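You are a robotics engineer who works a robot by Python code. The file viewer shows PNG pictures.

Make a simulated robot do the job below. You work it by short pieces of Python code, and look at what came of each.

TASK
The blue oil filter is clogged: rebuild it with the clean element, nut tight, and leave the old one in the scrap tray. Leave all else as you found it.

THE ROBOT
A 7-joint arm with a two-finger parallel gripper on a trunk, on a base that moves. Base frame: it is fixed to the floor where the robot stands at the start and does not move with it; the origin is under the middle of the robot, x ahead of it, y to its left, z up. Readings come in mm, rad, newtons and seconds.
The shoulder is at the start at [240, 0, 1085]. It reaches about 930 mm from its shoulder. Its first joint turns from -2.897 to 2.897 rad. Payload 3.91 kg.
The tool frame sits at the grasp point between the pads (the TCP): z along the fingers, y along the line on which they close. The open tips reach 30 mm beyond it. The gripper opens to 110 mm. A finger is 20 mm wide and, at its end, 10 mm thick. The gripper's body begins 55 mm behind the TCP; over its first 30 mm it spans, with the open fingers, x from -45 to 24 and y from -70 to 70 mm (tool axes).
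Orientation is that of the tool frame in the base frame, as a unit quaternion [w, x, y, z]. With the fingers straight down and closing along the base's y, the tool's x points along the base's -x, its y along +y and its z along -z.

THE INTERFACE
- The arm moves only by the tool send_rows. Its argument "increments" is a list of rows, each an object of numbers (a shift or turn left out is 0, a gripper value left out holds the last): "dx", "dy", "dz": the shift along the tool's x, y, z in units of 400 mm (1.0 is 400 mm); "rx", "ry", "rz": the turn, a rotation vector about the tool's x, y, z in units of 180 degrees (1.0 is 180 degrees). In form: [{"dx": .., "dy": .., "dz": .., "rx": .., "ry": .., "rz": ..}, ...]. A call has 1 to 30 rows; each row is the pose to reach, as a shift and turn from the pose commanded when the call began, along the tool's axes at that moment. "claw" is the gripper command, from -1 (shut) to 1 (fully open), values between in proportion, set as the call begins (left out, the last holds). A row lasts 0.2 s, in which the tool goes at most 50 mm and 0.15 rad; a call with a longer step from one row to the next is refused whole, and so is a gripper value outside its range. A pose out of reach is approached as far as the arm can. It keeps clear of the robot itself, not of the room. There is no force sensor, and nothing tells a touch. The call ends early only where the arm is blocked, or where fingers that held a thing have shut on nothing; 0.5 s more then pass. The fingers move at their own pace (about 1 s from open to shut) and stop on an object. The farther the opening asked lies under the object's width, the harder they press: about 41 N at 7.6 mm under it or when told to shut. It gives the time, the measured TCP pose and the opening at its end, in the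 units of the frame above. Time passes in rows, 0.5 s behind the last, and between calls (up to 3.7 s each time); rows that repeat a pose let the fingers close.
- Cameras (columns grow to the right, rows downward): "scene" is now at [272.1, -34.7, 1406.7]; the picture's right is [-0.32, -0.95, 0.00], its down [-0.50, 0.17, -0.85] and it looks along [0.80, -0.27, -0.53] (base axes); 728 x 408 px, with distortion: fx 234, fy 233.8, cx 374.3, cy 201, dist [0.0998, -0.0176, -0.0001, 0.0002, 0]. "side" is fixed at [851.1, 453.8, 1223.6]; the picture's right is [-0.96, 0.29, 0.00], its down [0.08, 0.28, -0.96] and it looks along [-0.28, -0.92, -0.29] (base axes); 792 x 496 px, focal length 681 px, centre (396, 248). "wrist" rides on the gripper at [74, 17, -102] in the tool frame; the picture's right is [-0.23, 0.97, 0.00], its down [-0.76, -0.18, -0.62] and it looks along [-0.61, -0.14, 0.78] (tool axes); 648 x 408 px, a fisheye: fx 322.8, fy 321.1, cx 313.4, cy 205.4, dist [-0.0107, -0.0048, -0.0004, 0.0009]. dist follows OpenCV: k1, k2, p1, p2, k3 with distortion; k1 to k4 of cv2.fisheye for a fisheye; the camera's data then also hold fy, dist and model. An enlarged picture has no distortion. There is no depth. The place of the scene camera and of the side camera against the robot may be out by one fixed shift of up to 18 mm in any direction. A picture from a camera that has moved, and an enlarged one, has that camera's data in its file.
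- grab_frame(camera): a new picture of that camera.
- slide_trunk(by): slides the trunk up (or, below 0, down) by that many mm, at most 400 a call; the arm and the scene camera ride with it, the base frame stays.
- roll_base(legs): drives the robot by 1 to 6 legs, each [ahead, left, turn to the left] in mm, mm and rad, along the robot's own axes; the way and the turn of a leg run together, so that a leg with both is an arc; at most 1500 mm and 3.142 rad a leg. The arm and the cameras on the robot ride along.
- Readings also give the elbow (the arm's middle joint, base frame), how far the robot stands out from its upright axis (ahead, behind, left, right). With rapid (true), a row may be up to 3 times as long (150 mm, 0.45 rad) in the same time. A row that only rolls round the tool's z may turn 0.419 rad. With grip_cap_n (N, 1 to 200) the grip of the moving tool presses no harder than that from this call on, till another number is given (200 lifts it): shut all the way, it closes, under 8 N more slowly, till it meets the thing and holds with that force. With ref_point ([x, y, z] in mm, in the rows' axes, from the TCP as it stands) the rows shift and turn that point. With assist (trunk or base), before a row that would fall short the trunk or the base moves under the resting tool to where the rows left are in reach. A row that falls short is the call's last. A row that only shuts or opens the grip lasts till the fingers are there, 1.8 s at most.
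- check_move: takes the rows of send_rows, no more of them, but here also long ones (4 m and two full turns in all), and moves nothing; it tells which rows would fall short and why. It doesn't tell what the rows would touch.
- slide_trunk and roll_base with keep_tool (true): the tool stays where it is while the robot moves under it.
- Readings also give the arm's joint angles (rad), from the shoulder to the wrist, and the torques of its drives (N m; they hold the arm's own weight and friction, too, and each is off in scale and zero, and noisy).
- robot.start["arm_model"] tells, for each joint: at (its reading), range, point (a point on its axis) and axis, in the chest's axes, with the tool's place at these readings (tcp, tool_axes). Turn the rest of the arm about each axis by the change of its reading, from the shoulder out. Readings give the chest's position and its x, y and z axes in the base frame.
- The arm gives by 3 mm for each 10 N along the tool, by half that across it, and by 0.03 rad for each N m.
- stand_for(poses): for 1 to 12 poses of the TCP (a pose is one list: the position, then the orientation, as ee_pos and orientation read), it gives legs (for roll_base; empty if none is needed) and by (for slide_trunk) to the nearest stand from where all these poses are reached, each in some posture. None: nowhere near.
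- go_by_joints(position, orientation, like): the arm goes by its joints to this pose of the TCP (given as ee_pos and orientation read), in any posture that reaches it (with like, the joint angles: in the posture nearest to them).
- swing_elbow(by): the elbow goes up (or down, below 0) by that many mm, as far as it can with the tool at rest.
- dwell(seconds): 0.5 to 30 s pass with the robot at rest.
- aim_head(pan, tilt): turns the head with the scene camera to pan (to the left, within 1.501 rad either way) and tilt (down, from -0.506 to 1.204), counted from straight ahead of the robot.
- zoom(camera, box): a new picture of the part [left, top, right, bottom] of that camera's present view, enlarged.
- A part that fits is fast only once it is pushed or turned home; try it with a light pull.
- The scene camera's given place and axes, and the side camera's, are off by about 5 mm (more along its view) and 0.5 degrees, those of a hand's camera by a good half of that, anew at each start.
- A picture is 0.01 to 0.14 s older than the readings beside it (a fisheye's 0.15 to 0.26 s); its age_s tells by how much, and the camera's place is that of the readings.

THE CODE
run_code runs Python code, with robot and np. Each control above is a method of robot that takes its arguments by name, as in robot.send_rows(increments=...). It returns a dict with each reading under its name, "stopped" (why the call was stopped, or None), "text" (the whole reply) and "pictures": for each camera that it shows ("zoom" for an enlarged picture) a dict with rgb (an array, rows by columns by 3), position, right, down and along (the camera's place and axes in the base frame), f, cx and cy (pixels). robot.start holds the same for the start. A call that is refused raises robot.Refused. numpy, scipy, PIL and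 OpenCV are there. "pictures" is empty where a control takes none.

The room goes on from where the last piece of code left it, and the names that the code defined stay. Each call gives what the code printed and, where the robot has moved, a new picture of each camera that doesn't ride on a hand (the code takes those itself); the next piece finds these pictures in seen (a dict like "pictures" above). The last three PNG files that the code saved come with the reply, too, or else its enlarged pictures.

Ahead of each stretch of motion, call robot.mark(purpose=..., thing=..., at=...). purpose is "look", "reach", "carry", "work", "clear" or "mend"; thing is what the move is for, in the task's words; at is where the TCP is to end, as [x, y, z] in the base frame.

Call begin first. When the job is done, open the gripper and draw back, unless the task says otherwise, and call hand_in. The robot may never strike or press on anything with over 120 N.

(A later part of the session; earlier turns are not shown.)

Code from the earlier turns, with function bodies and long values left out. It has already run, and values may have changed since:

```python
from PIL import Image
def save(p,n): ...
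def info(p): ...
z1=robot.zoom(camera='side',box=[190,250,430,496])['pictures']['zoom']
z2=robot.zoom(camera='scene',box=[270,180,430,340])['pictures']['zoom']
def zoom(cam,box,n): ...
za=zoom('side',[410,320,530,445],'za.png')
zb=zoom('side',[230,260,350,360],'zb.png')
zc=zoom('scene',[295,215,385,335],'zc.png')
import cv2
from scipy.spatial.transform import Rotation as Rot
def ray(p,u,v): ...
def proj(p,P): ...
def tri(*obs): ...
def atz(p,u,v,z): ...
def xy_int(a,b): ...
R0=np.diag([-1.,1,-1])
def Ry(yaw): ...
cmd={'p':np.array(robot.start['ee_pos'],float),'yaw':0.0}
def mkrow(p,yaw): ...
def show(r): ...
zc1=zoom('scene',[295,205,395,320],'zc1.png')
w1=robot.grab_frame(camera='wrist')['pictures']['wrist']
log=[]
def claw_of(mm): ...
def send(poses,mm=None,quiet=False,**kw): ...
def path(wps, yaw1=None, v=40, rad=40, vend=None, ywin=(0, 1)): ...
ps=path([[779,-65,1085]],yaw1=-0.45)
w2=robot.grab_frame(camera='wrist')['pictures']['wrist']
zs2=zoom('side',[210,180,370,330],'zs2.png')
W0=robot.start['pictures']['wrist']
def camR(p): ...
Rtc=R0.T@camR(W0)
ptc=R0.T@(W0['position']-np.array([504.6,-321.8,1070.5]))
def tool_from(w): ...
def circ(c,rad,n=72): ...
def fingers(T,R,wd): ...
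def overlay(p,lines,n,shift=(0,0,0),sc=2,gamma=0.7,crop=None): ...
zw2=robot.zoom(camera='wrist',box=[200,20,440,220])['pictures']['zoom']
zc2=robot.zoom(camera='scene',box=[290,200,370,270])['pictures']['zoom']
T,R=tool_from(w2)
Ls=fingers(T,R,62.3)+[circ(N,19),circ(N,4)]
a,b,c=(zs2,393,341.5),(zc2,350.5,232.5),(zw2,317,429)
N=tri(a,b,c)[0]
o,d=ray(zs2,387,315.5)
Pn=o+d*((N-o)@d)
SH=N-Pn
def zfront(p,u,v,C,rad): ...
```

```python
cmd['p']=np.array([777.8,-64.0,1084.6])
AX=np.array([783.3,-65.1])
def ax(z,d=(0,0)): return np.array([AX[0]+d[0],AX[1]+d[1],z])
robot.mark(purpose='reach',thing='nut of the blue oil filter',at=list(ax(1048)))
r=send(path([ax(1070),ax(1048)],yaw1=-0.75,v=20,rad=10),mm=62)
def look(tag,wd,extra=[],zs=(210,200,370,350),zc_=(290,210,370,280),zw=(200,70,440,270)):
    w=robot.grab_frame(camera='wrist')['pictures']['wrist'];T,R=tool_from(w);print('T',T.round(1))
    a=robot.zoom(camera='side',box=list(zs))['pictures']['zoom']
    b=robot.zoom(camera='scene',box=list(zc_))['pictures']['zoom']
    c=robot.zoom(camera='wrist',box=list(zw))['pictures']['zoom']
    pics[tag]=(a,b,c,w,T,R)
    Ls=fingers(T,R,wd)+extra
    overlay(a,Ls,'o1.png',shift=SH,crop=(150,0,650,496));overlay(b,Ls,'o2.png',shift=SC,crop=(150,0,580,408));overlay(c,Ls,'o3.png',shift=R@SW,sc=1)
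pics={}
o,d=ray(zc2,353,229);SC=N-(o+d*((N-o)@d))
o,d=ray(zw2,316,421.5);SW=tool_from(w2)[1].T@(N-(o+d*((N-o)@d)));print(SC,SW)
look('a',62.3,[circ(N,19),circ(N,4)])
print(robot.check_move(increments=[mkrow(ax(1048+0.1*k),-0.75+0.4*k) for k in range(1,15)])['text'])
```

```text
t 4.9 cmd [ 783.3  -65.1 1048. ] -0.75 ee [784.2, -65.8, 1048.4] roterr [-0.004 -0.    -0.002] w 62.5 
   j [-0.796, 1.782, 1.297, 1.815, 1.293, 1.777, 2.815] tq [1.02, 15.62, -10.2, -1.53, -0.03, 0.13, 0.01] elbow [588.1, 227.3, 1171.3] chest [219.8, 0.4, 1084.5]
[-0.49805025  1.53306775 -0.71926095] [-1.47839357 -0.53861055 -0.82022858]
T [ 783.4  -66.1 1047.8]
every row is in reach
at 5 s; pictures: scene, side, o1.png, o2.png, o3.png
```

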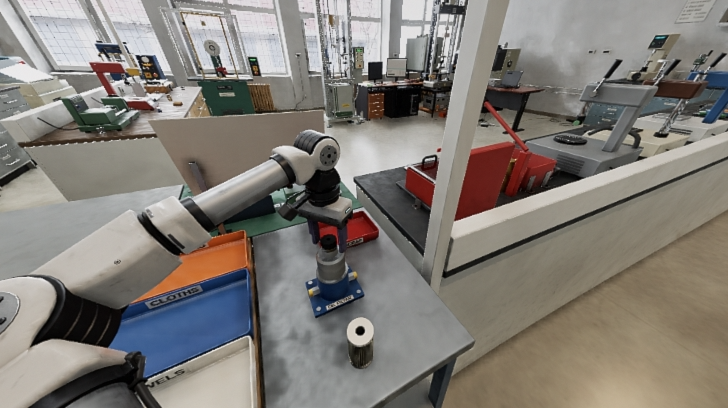

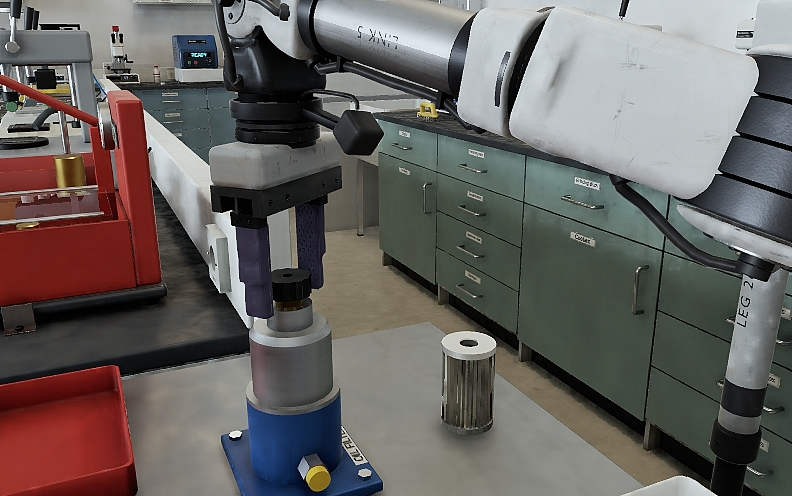

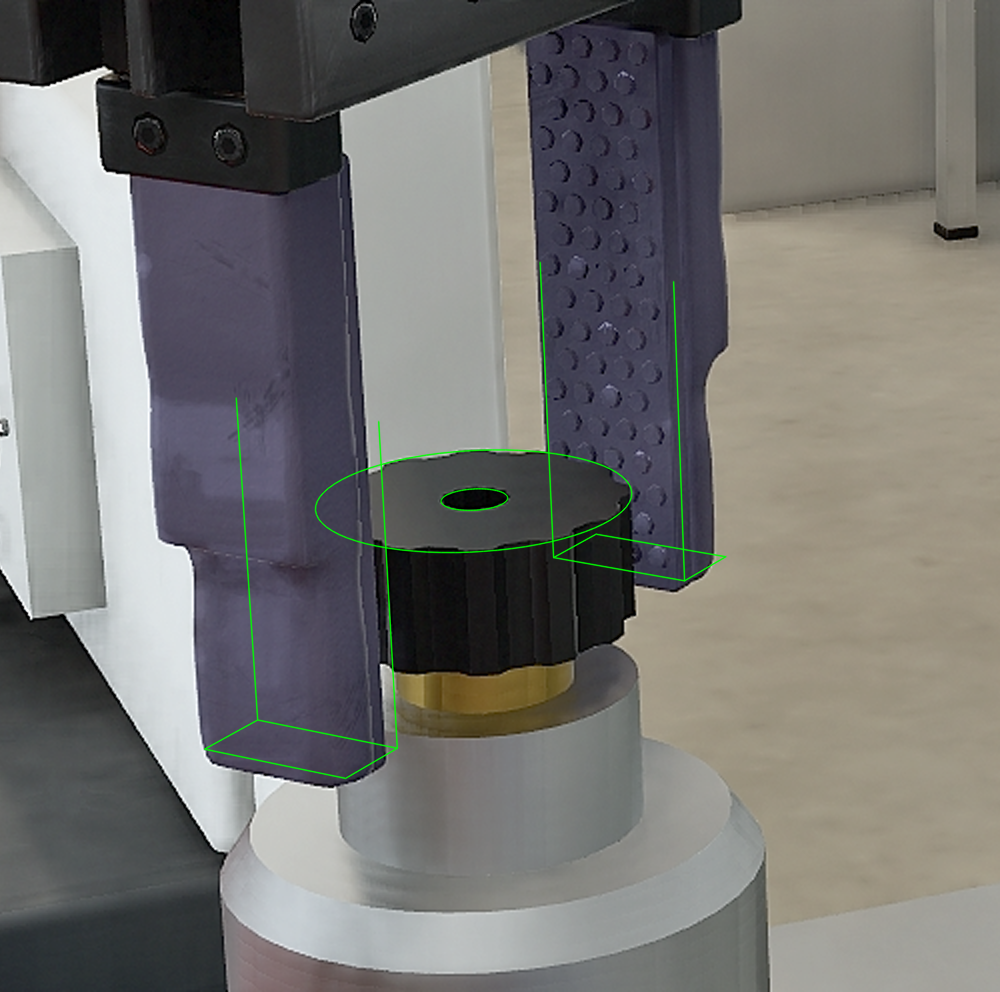

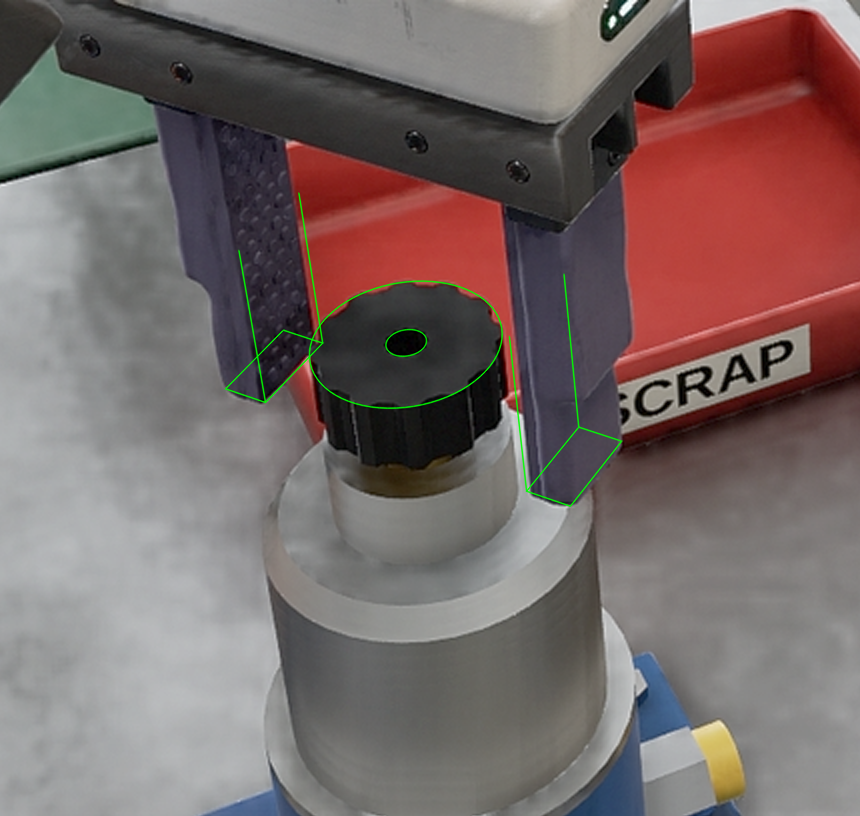

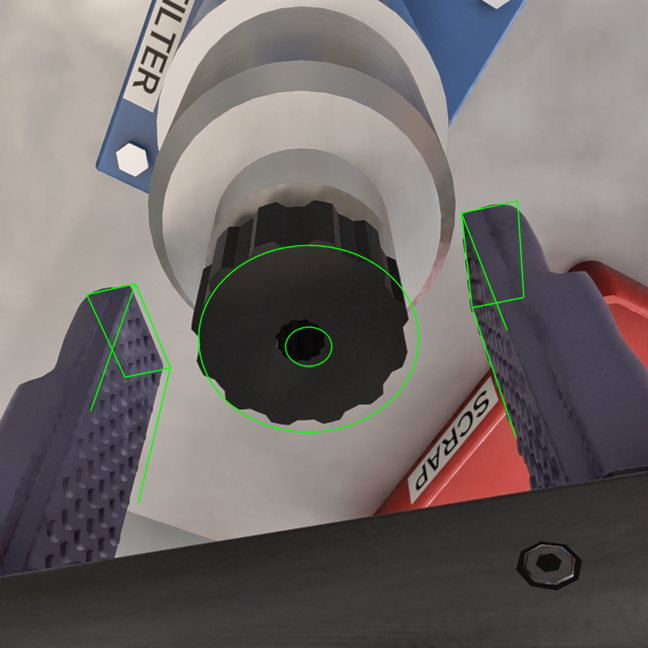

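```python
cmd['p']=np.array([784.5,-66.2,1047.5])
robot.mark(purpose='work',thing='nut of the blue oil filter',at=list(ax(1049)))
r=send([(ax(1047.5),cmd['yaw'])]*4,mm=0)
def turn(dyaw,dz=0,step=0.4,first=(0.15,0.3),mm=None,**kw):
    s=np.sign(dyaw);A=abs(dyaw);a=list(np.cumsum(first));a=[x for x in a if x<A]
    a0=a[-1] if a else 0;n=int(np.ceil((A-a0)/step));a+=list(a0+(A-a0)*np.arange(1,n+1)/n)
    p0=cmd['p'].copy();y0=cmd['yaw']
    try: return send([(p0+[0,0,dz*x/A],y0+s*x) for x in a],mm=mm,**kw)
    except robot.Refused as e:
        print('refused',e)
        return send([(p0,y0+s*x) for x in a],mm=mm,**kw)
wg=robot.zoom(camera='wrist',box=[200,70,440,270])['pictures']['zoom']
if 33<r['gripper_width']<40:
    r=turn(5.6,dz=1.1)
look('b',r['gripper_width'],[circ(N,19),circ(N,4)])
Image.fromarray(np.hstack([(255*(wg['rgb']/255.)**.6).astype('uint8'),(255*(pics['b'][2]['rgb']/255.)**.6).astype('uint8')])).save('o3.png')
```

```text
t 6.0 cmd [ 783.3  -65.1 1047.5] -0.75 ee [783.0, -63.4, 1048.4] roterr [-0.004 -0.    -0.002] w 36.4 
   j [-0.799, 1.782, 1.293, 1.819, 1.292, 1.778, 2.815] tq [-0.07, 15.33, -10.34, -1.06, -0.17, -0.1, -0.02] elbow [588.2, 226.8, 1169.1] chest [219.9, 0.4, 1084.5]
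t 9.4 cmd [ 783.3  -65.1 1048.6] 4.85 ee [781.8, -64.2, 1050.5] roterr [-0.003 -0.    -0.   ] w 36.4 
   j [-0.836, 1.948, 1.412, 1.815, 1.166, 1.625, -2.728] tq [0.43, 13.46, -8.45, -1.87, -0.26, 0.23, 0.01] elbow [568.0, 225.0, 1222.0] chest [219.7, 0.4, 1083.9]
T [ 782.8  -64.5 1050.2]
at 9 s; pictures: scene, side, o1.png, o2.png, o3.png
```

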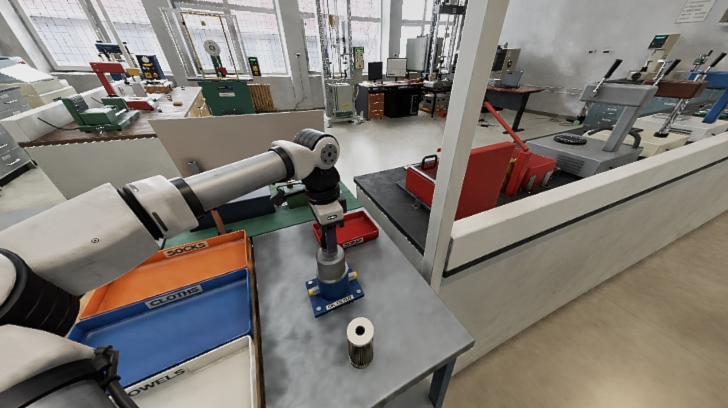

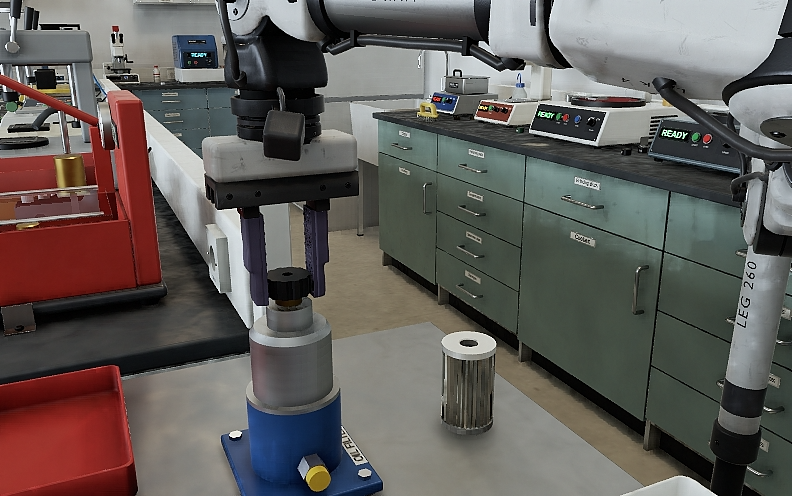

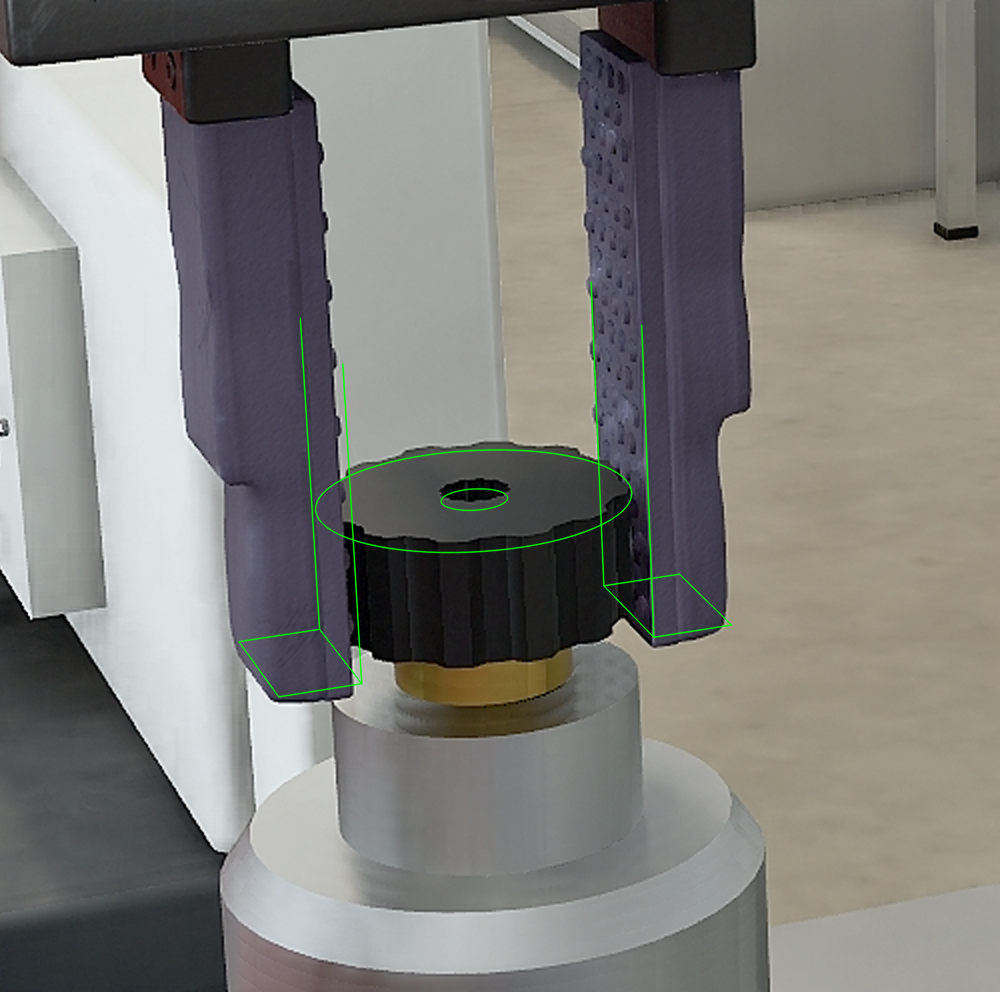

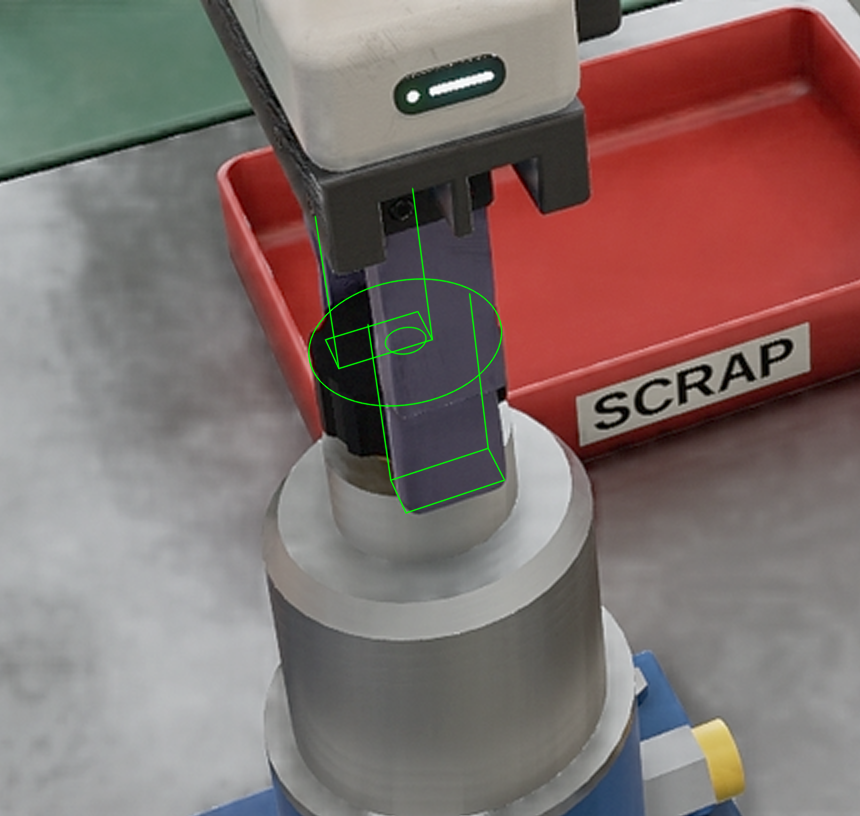

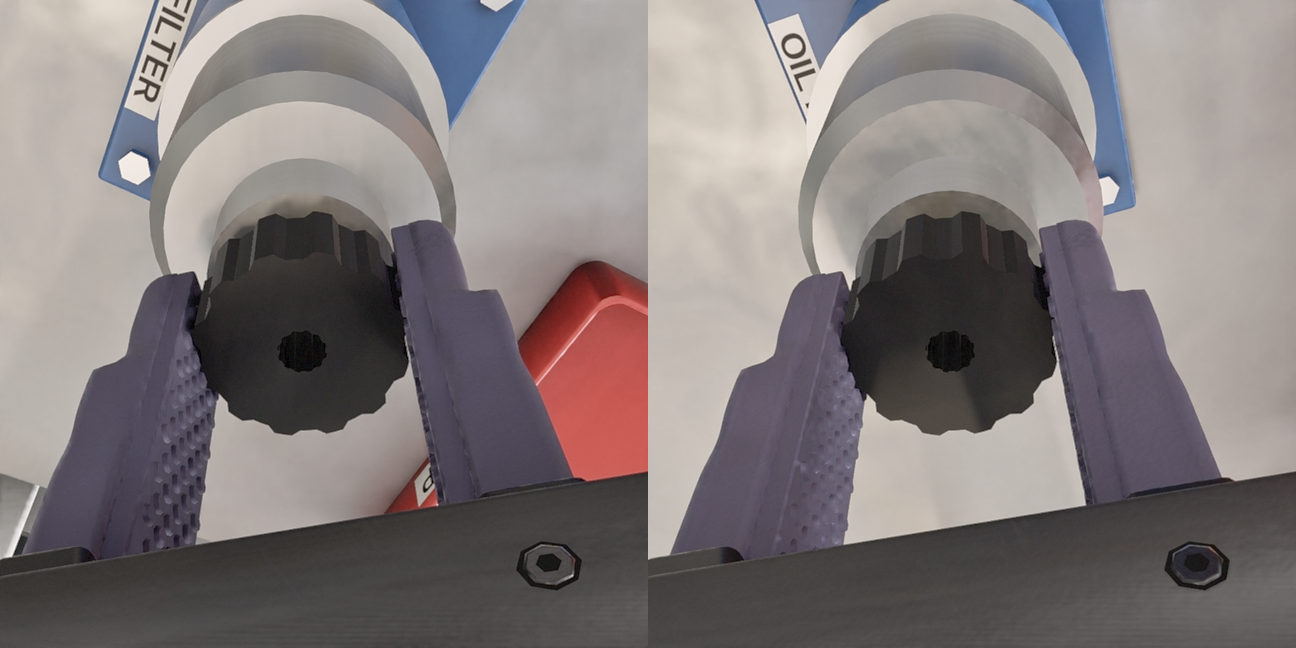

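```python
def stroke(dyaw,dz,mm,hold=1,step=0.4,first=(0.15,0.3),dxy=(0,0),**kw):
    s=np.sign(dyaw);A=abs(dyaw);a=[x for x in np.cumsum(first) if x<A]
    a0=a[-1] if a else 0;n=int(np.ceil((A-a0)/step));a=[0]*hold+a+list(a0+(A-a0)*np.arange(1,n+1)/n)
    p0=cmd['p'].copy();y0=cmd['yaw']
    return send([(p0+np.array([dxy[0],dxy[1],dz])*x/A,y0+s*x) for x in a],mm=mm,**kw)
def br(p,g=.6): return (255*(np.asarray(p['rgb'])/255.)**g).astype('uint8')
def nutlook(tag,dz=0):
    a=robot.zoom(camera='side',box=[225,245,357,328])['pictures']['zoom']
    c=robot.zoom(camera='wrist',box=[200,70,440,270])['pictures']['zoom']
    pics[tag]=(a,c)
    overlay(a,[circ(N+[0,0,dz],4)],'o1.png',shift=SH,crop=(120,0,640,496))
    Image.fromarray(br(c)).save('o3.png')
robot.mark(purpose='work',thing='nut of the blue oil filter',at=list(ax(1051)))
r=stroke(-5.6,0,50)
r=stroke(5.6,1.1+1.5,0)
nutlook('c',2.2)
```

```text
t 13.5 cmd [ 783.3  -65.1 1048.6] -0.75 ee [782.1, -65.0, 1050.0] roterr [-0.004  0.001 -0.006] w 50.1 
   j [-0.791, 1.754, 1.269, 1.819, 1.307, 1.808, 2.812] tq [0.95, 15.19, -9.85, -1.54, 0.07, -0.06, -0.01] elbow [590.1, 229.0, 1158.6] chest [219.8, 0.4, 1084.2]
t 17.6 cmd [ 783.3  -65.1 1051.2] 4.85 ee [782.8, -65.7, 1050.7] roterr [ 0.001  0.002 -0.   ] w 35.7 
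   j [-0.84, 1.976, 1.433, 1.817, 1.145, 1.599, -2.717] tq [0.33, 16.18, -12.53, -2.82, 0.03, -0.28, -0.02] elbow [563.2, 220.6, 1227.1] chest [218.8, 1.1, 1085.5]
at 18 s; pictures: scene, side, o1.png, o3.png
```

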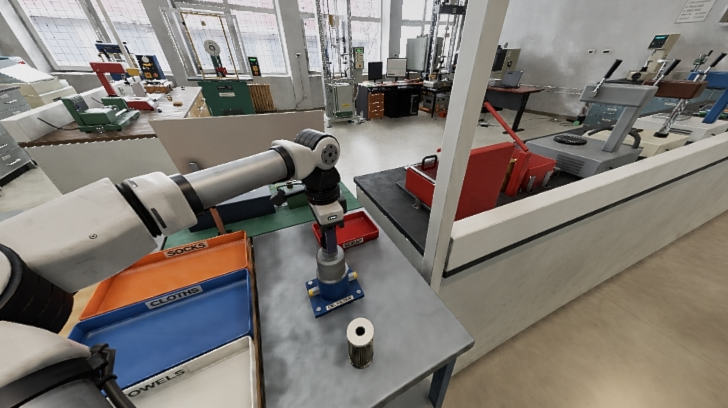

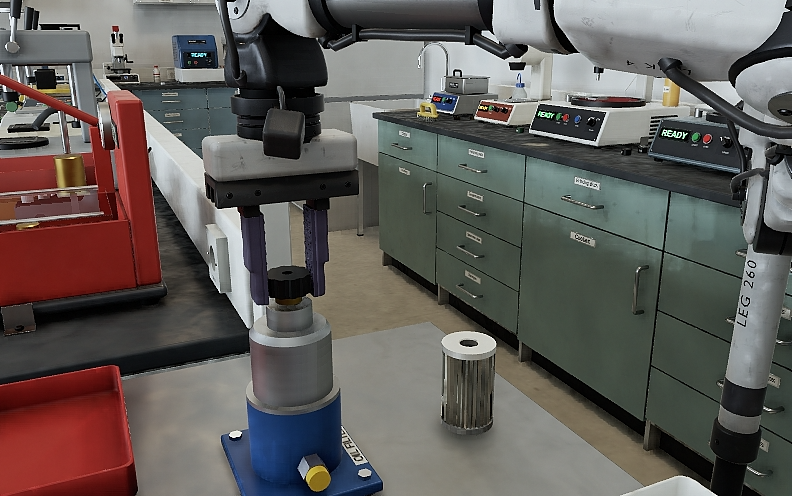

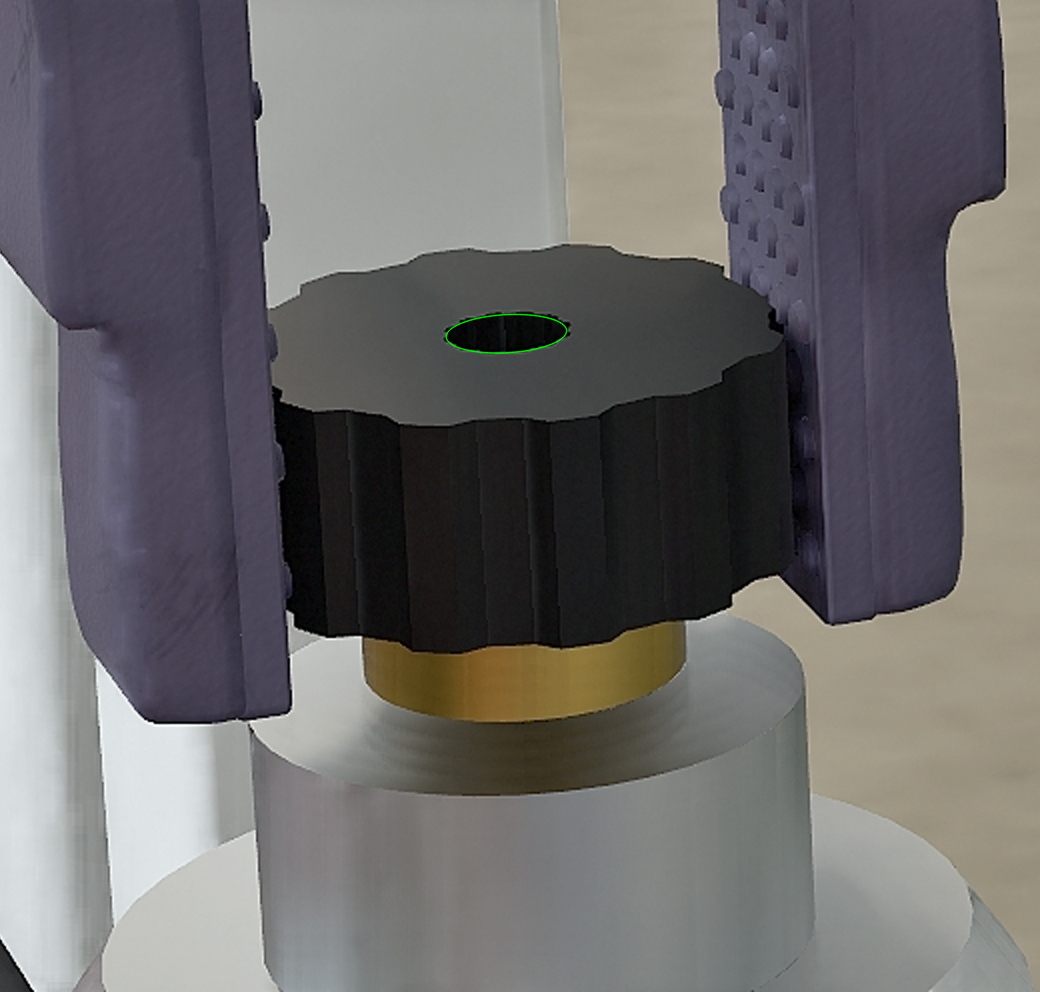

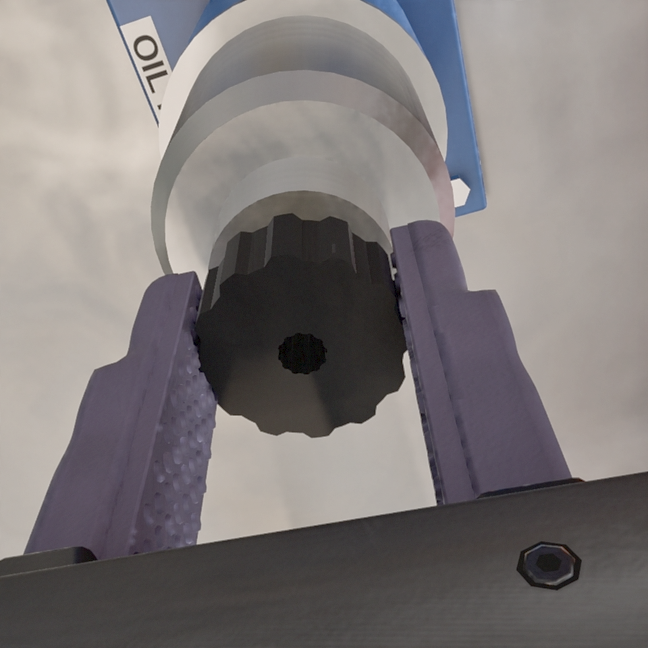

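```python
robot.mark(purpose='work',thing='nut of the blue oil filter',at=list(ax(1052)))
r=stroke(-5.6,-1.5,50)
r=stroke(5.6,1.1+1.5,0)
nutlook('d',3.3)
```

```text
t 21.7 cmd [ 783.3  -65.1 1049.7] -0.75 ee [782.6, -66.3, 1050.6] roterr [ 0.002 -0.001 -0.004] w 49.7 
   j [-0.791, 1.78, 1.29, 1.815, 1.295, 1.787, 2.813] tq [-0.21, 15.6, -9.83, -1.41, 0.08, 0.18, -0.02] elbow [589.8, 228.9, 1171.0] chest [218.5, 1.2, 1085.1]
t 25.8 cmd [ 783.3  -65.1 1052.3] 4.85 ee [782.7, -66.4, 1051.2] roterr [ 0.    -0.003 -0.003] w 36.6 
   j [-0.841, 1.976, 1.429, 1.819, 1.147, 1.599, -2.719] tq [-0.08, 15.46, -10.22, -2.68, -0.17, 0.5, -0.03] elbow [564.8, 222.9, 1230.6] chest [219.0, 0.9, 1085.3]
at 26 s; pictures: scene, side, o1.png, o3.png
```

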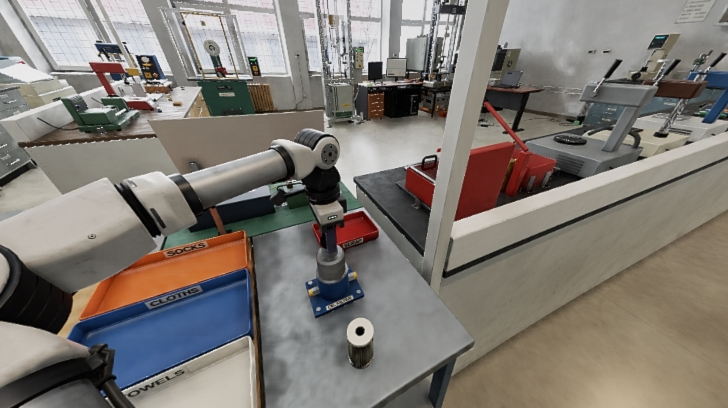

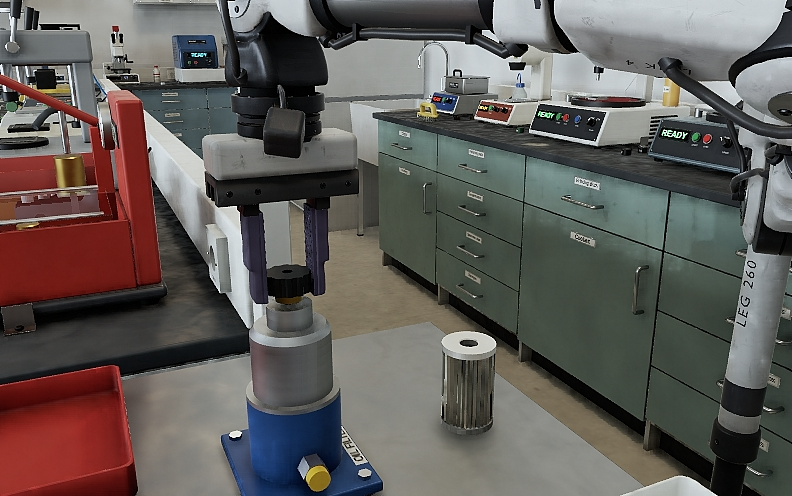

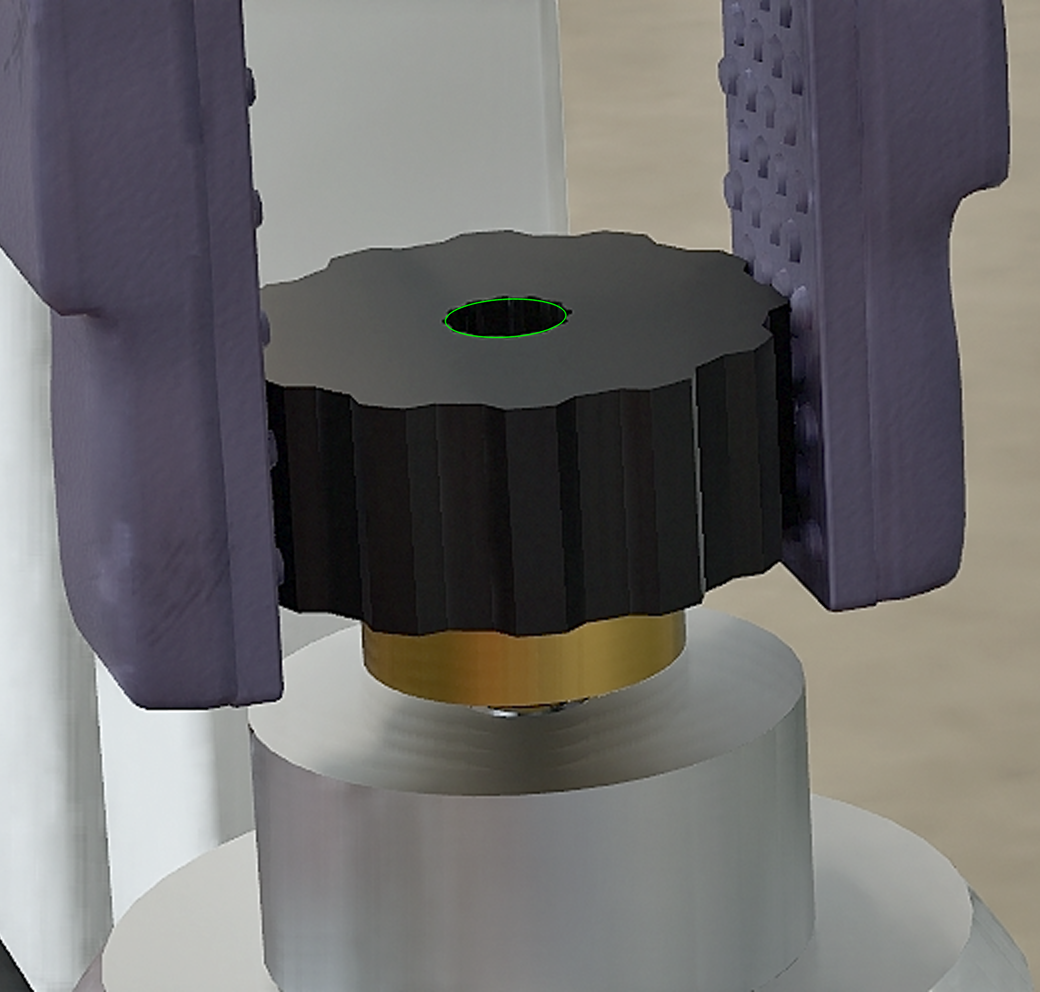

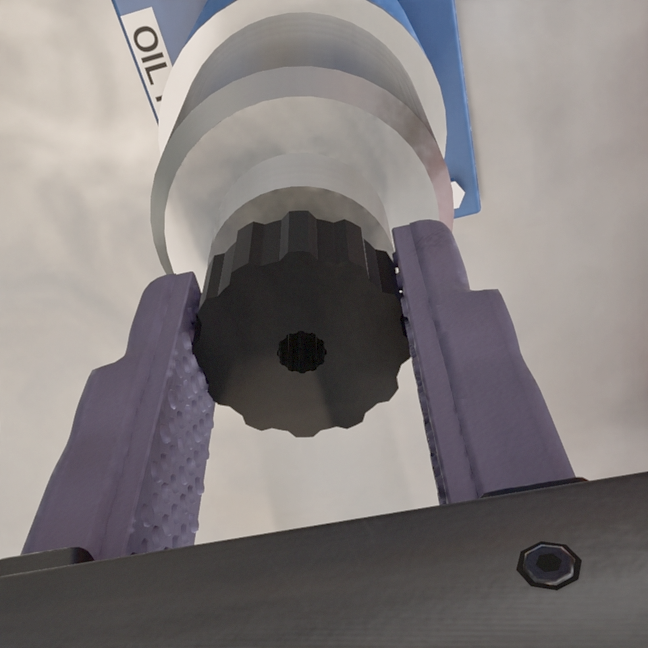

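```python
robot.mark(purpose='work',thing='nut of the blue oil filter',at=list(ax(1054)))
r=stroke(-5.6,-1.5,50)
r=stroke(5.6,1.1+2.2,0)
nutlook('e',4.45)
```

```text
t 30.0 cmd [ 783.3  -65.1 1050.8] -0.75 ee [782.4, -65.7, 1049.5] roterr [ 0.001 -0.003 -0.005] w 50.5 
   j [-0.792, 1.77, 1.281, 1.817, 1.304, 1.798, 2.812] tq [0.4, 15.1, -10.35, -1.18, -0.07, -0.02, -0.02] elbow [590.3, 226.3, 1165.1] chest [220.0, 0.7, 1084.4]
t 34.1 cmd [ 783.3  -65.1 1054.1] 4.85 ee [783.5, -65.3, 1050.2] roterr [-0.002  0.001  0.002] w 36.4 
   j [-0.843, 1.991, 1.442, 1.817, 1.131, 1.585, -2.714] tq [-0.5, 16.88, -13.17, -3.41, 0.12, -0.29, -0.01] elbow [563.5, 220.2, 1235.4] chest [220.4, 0.7, 1084.6]
at 34 s; pictures: scene, side, o1.png, o3.png
```

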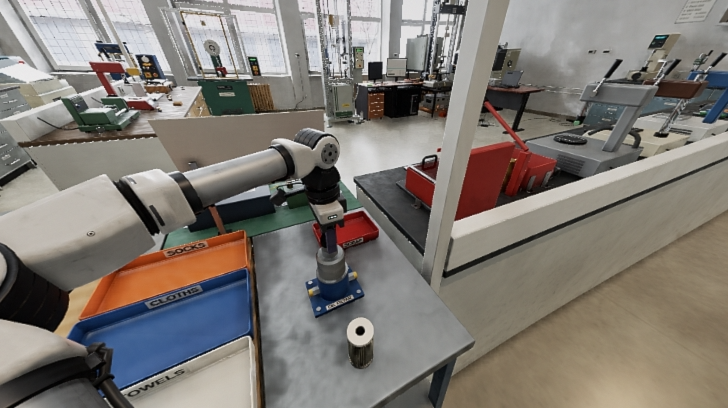

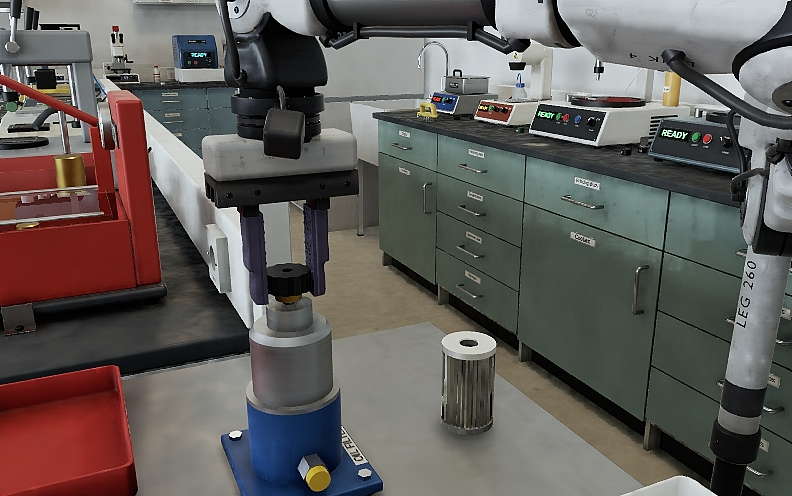

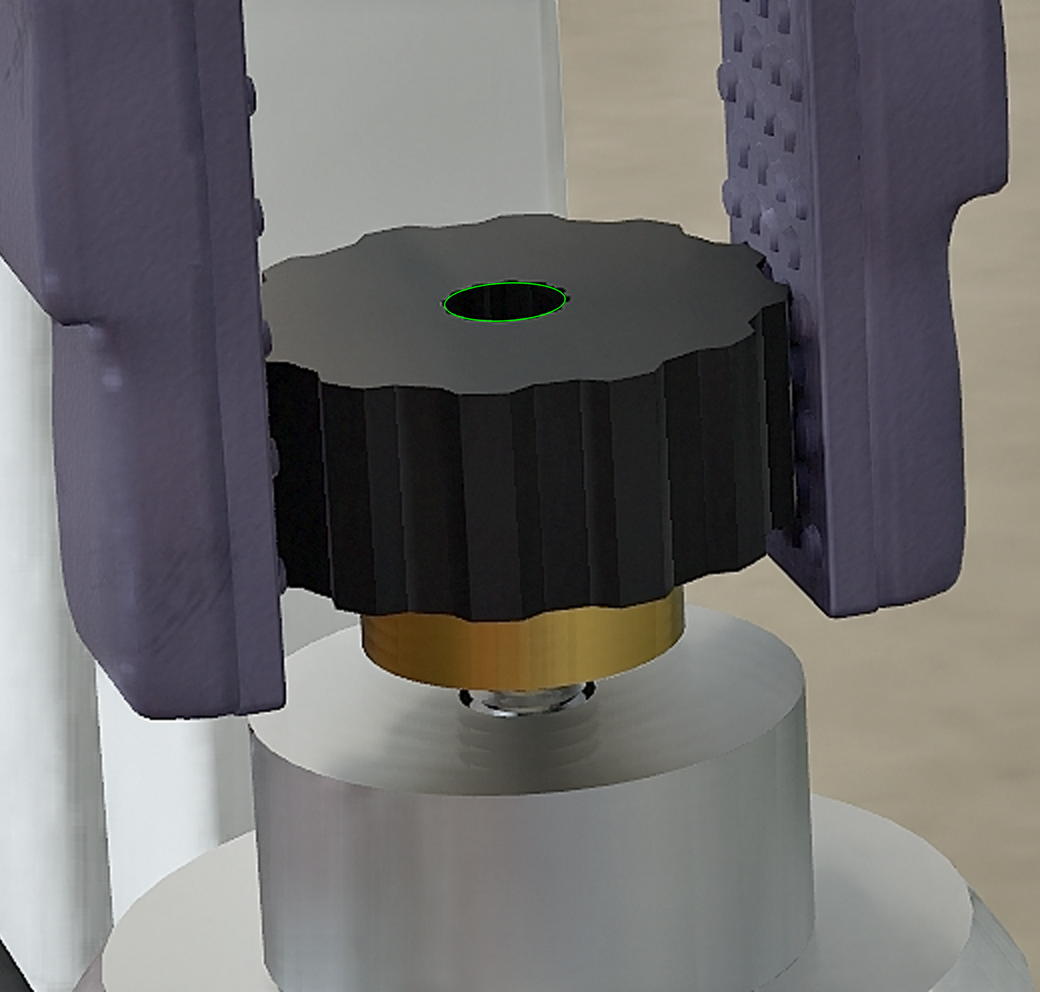

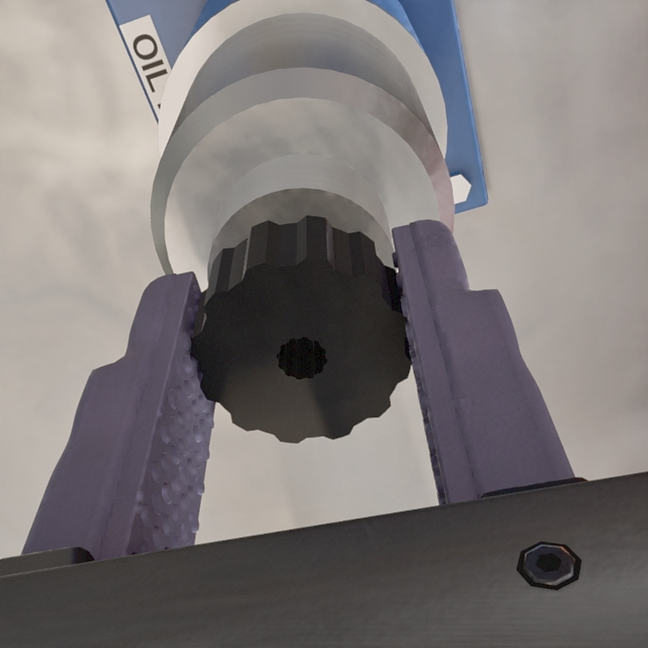

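```python
robot.mark(purpose='work',thing='nut of the blue oil filter',at=list(ax(1056)))
r=stroke(-5.6,-1.2,50)
r=stroke(5.6,1.1+2.0,0)
nutlook('f',5.57)
```

```text
t 38.2 cmd [ 783.3  -65.1 1052.9] -0.75 ee [783.5, -63.2, 1054.1] roterr [-0.002  0.001 -0.006] w 50.3 
   j [-0.799, 1.785, 1.285, 1.815, 1.286, 1.787, 2.822] tq [0.89, 14.82, -10.22, -1.48, -0.09, 0.15, 0.01] elbow [587.0, 227.9, 1171.1] chest [219.8, 0.7, 1084.4]
t 42.3 cmd [ 783.3  -65.1 1056. ] 4.85 ee [782.9, -63.4, 1054.4] roterr [0.001 0.002 0.002] w 35.6 
   j [-0.834, 1.955, 1.407, 1.808, 1.159, 1.632, -2.728] tq [2.53, 15.2, -10.55, -2.21, -0.3, -0.49, -0.04] elbow [566.2, 222.5, 1224.1] chest [218.5, 0.9, 1084.5]
at 42 s; pictures: scene, side, o1.png, o3.png
```

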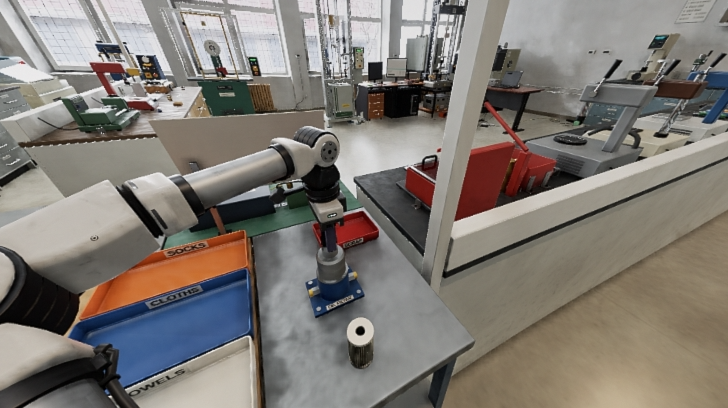

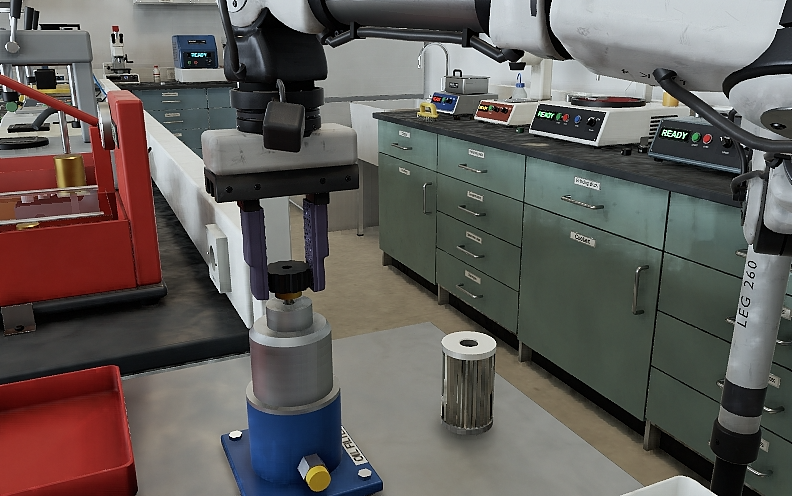

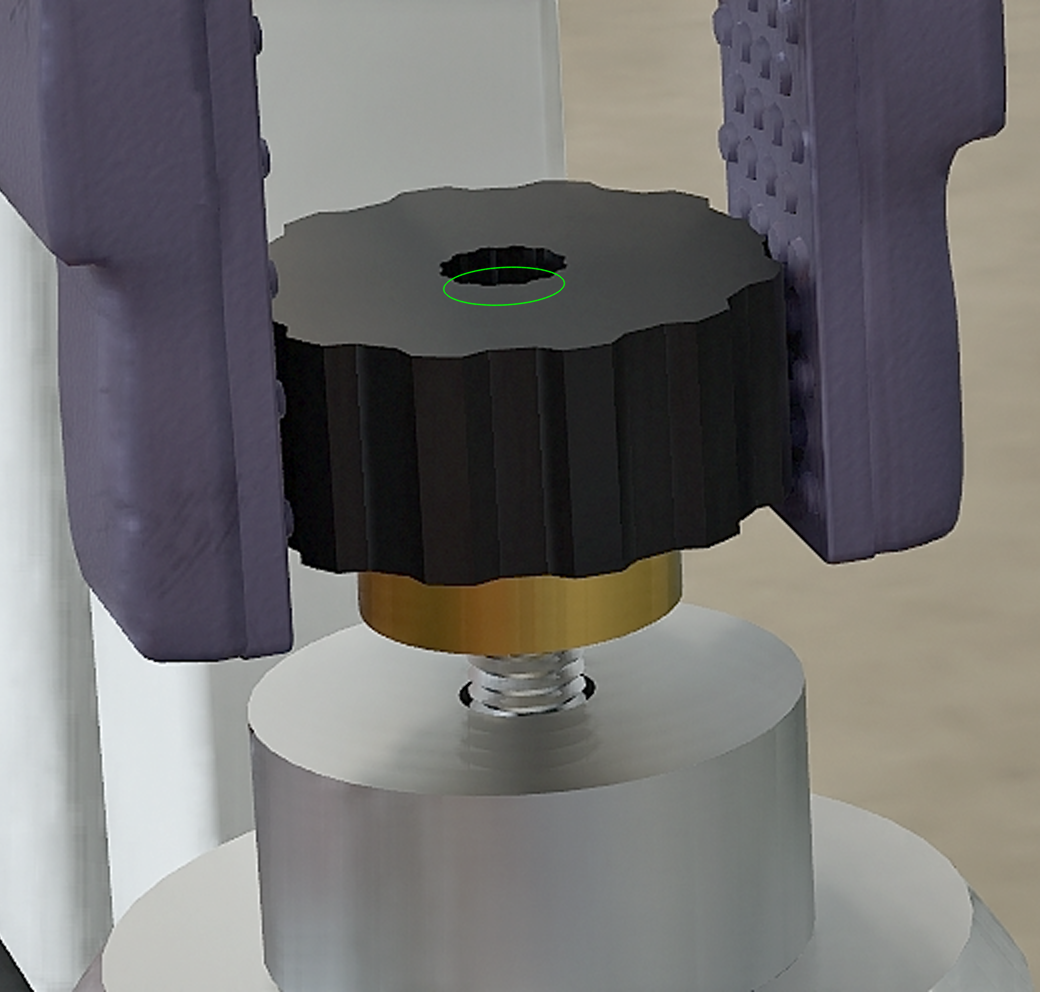

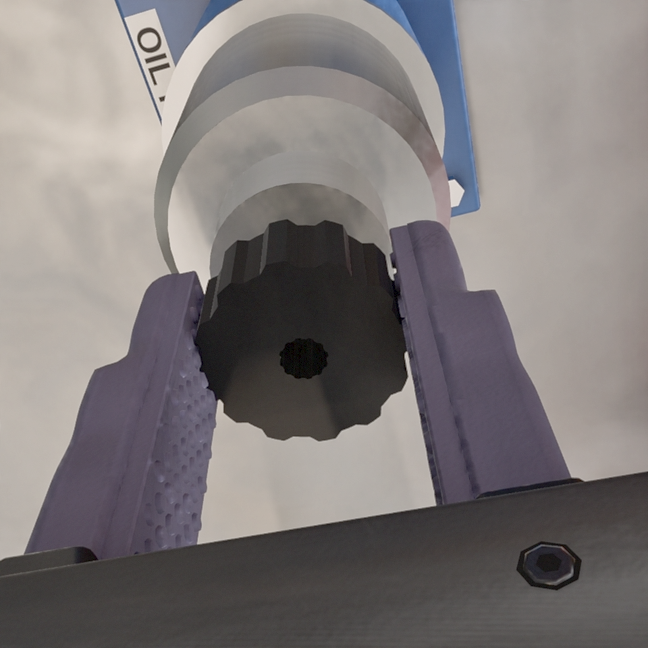

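```python
def sh(p,s): q=dict(p);q['position']=np.array(p['position'])+s;return q
zp_s=robot.zoom(camera='side',box=[290,400,440,496])['pictures']['zoom']
zp_c=robot.zoom(camera='scene',box=[295,270,395,375])['pictures']['zoom']
ze_c=robot.zoom(camera='scene',box=[325,308,395,376])['pictures']['zoom']
Image.fromarray(br(zp_s)).save('o1.png');Image.fromarray(br(zp_c)).resize((1456,816)).save('o2.png');Image.fromarray(br(ze_c)).resize((1456,816)).save('o3.png')
print('elem top',tri((sh(za,SH),392,90),(sh(zc,SC),399,281)))
print('bolt1',tri((sh(z1,SH),506,449),(sh(zc,SC),276,234),(sh(zc1,SC),270,367),(sh(zw2,tool_from(w2)[1]@SW),326.5,23.5)))
print('table corner',tri((sh(za,SH),238,7),(sh(z2,SC),625,329)))
```

```text
elem top (array([610.3, -91.2, 942.6]), [1.5, 1.5])
bolt1 (array([733. , -18. , 873.2]), [1.2, 1.2, 1.1, 1.3])
table corner (array([ 559.4, -339. ,  856.8]), [1.7, 1.7])
at 42 s; pictures: o1.png, o2.png, o3.png
```

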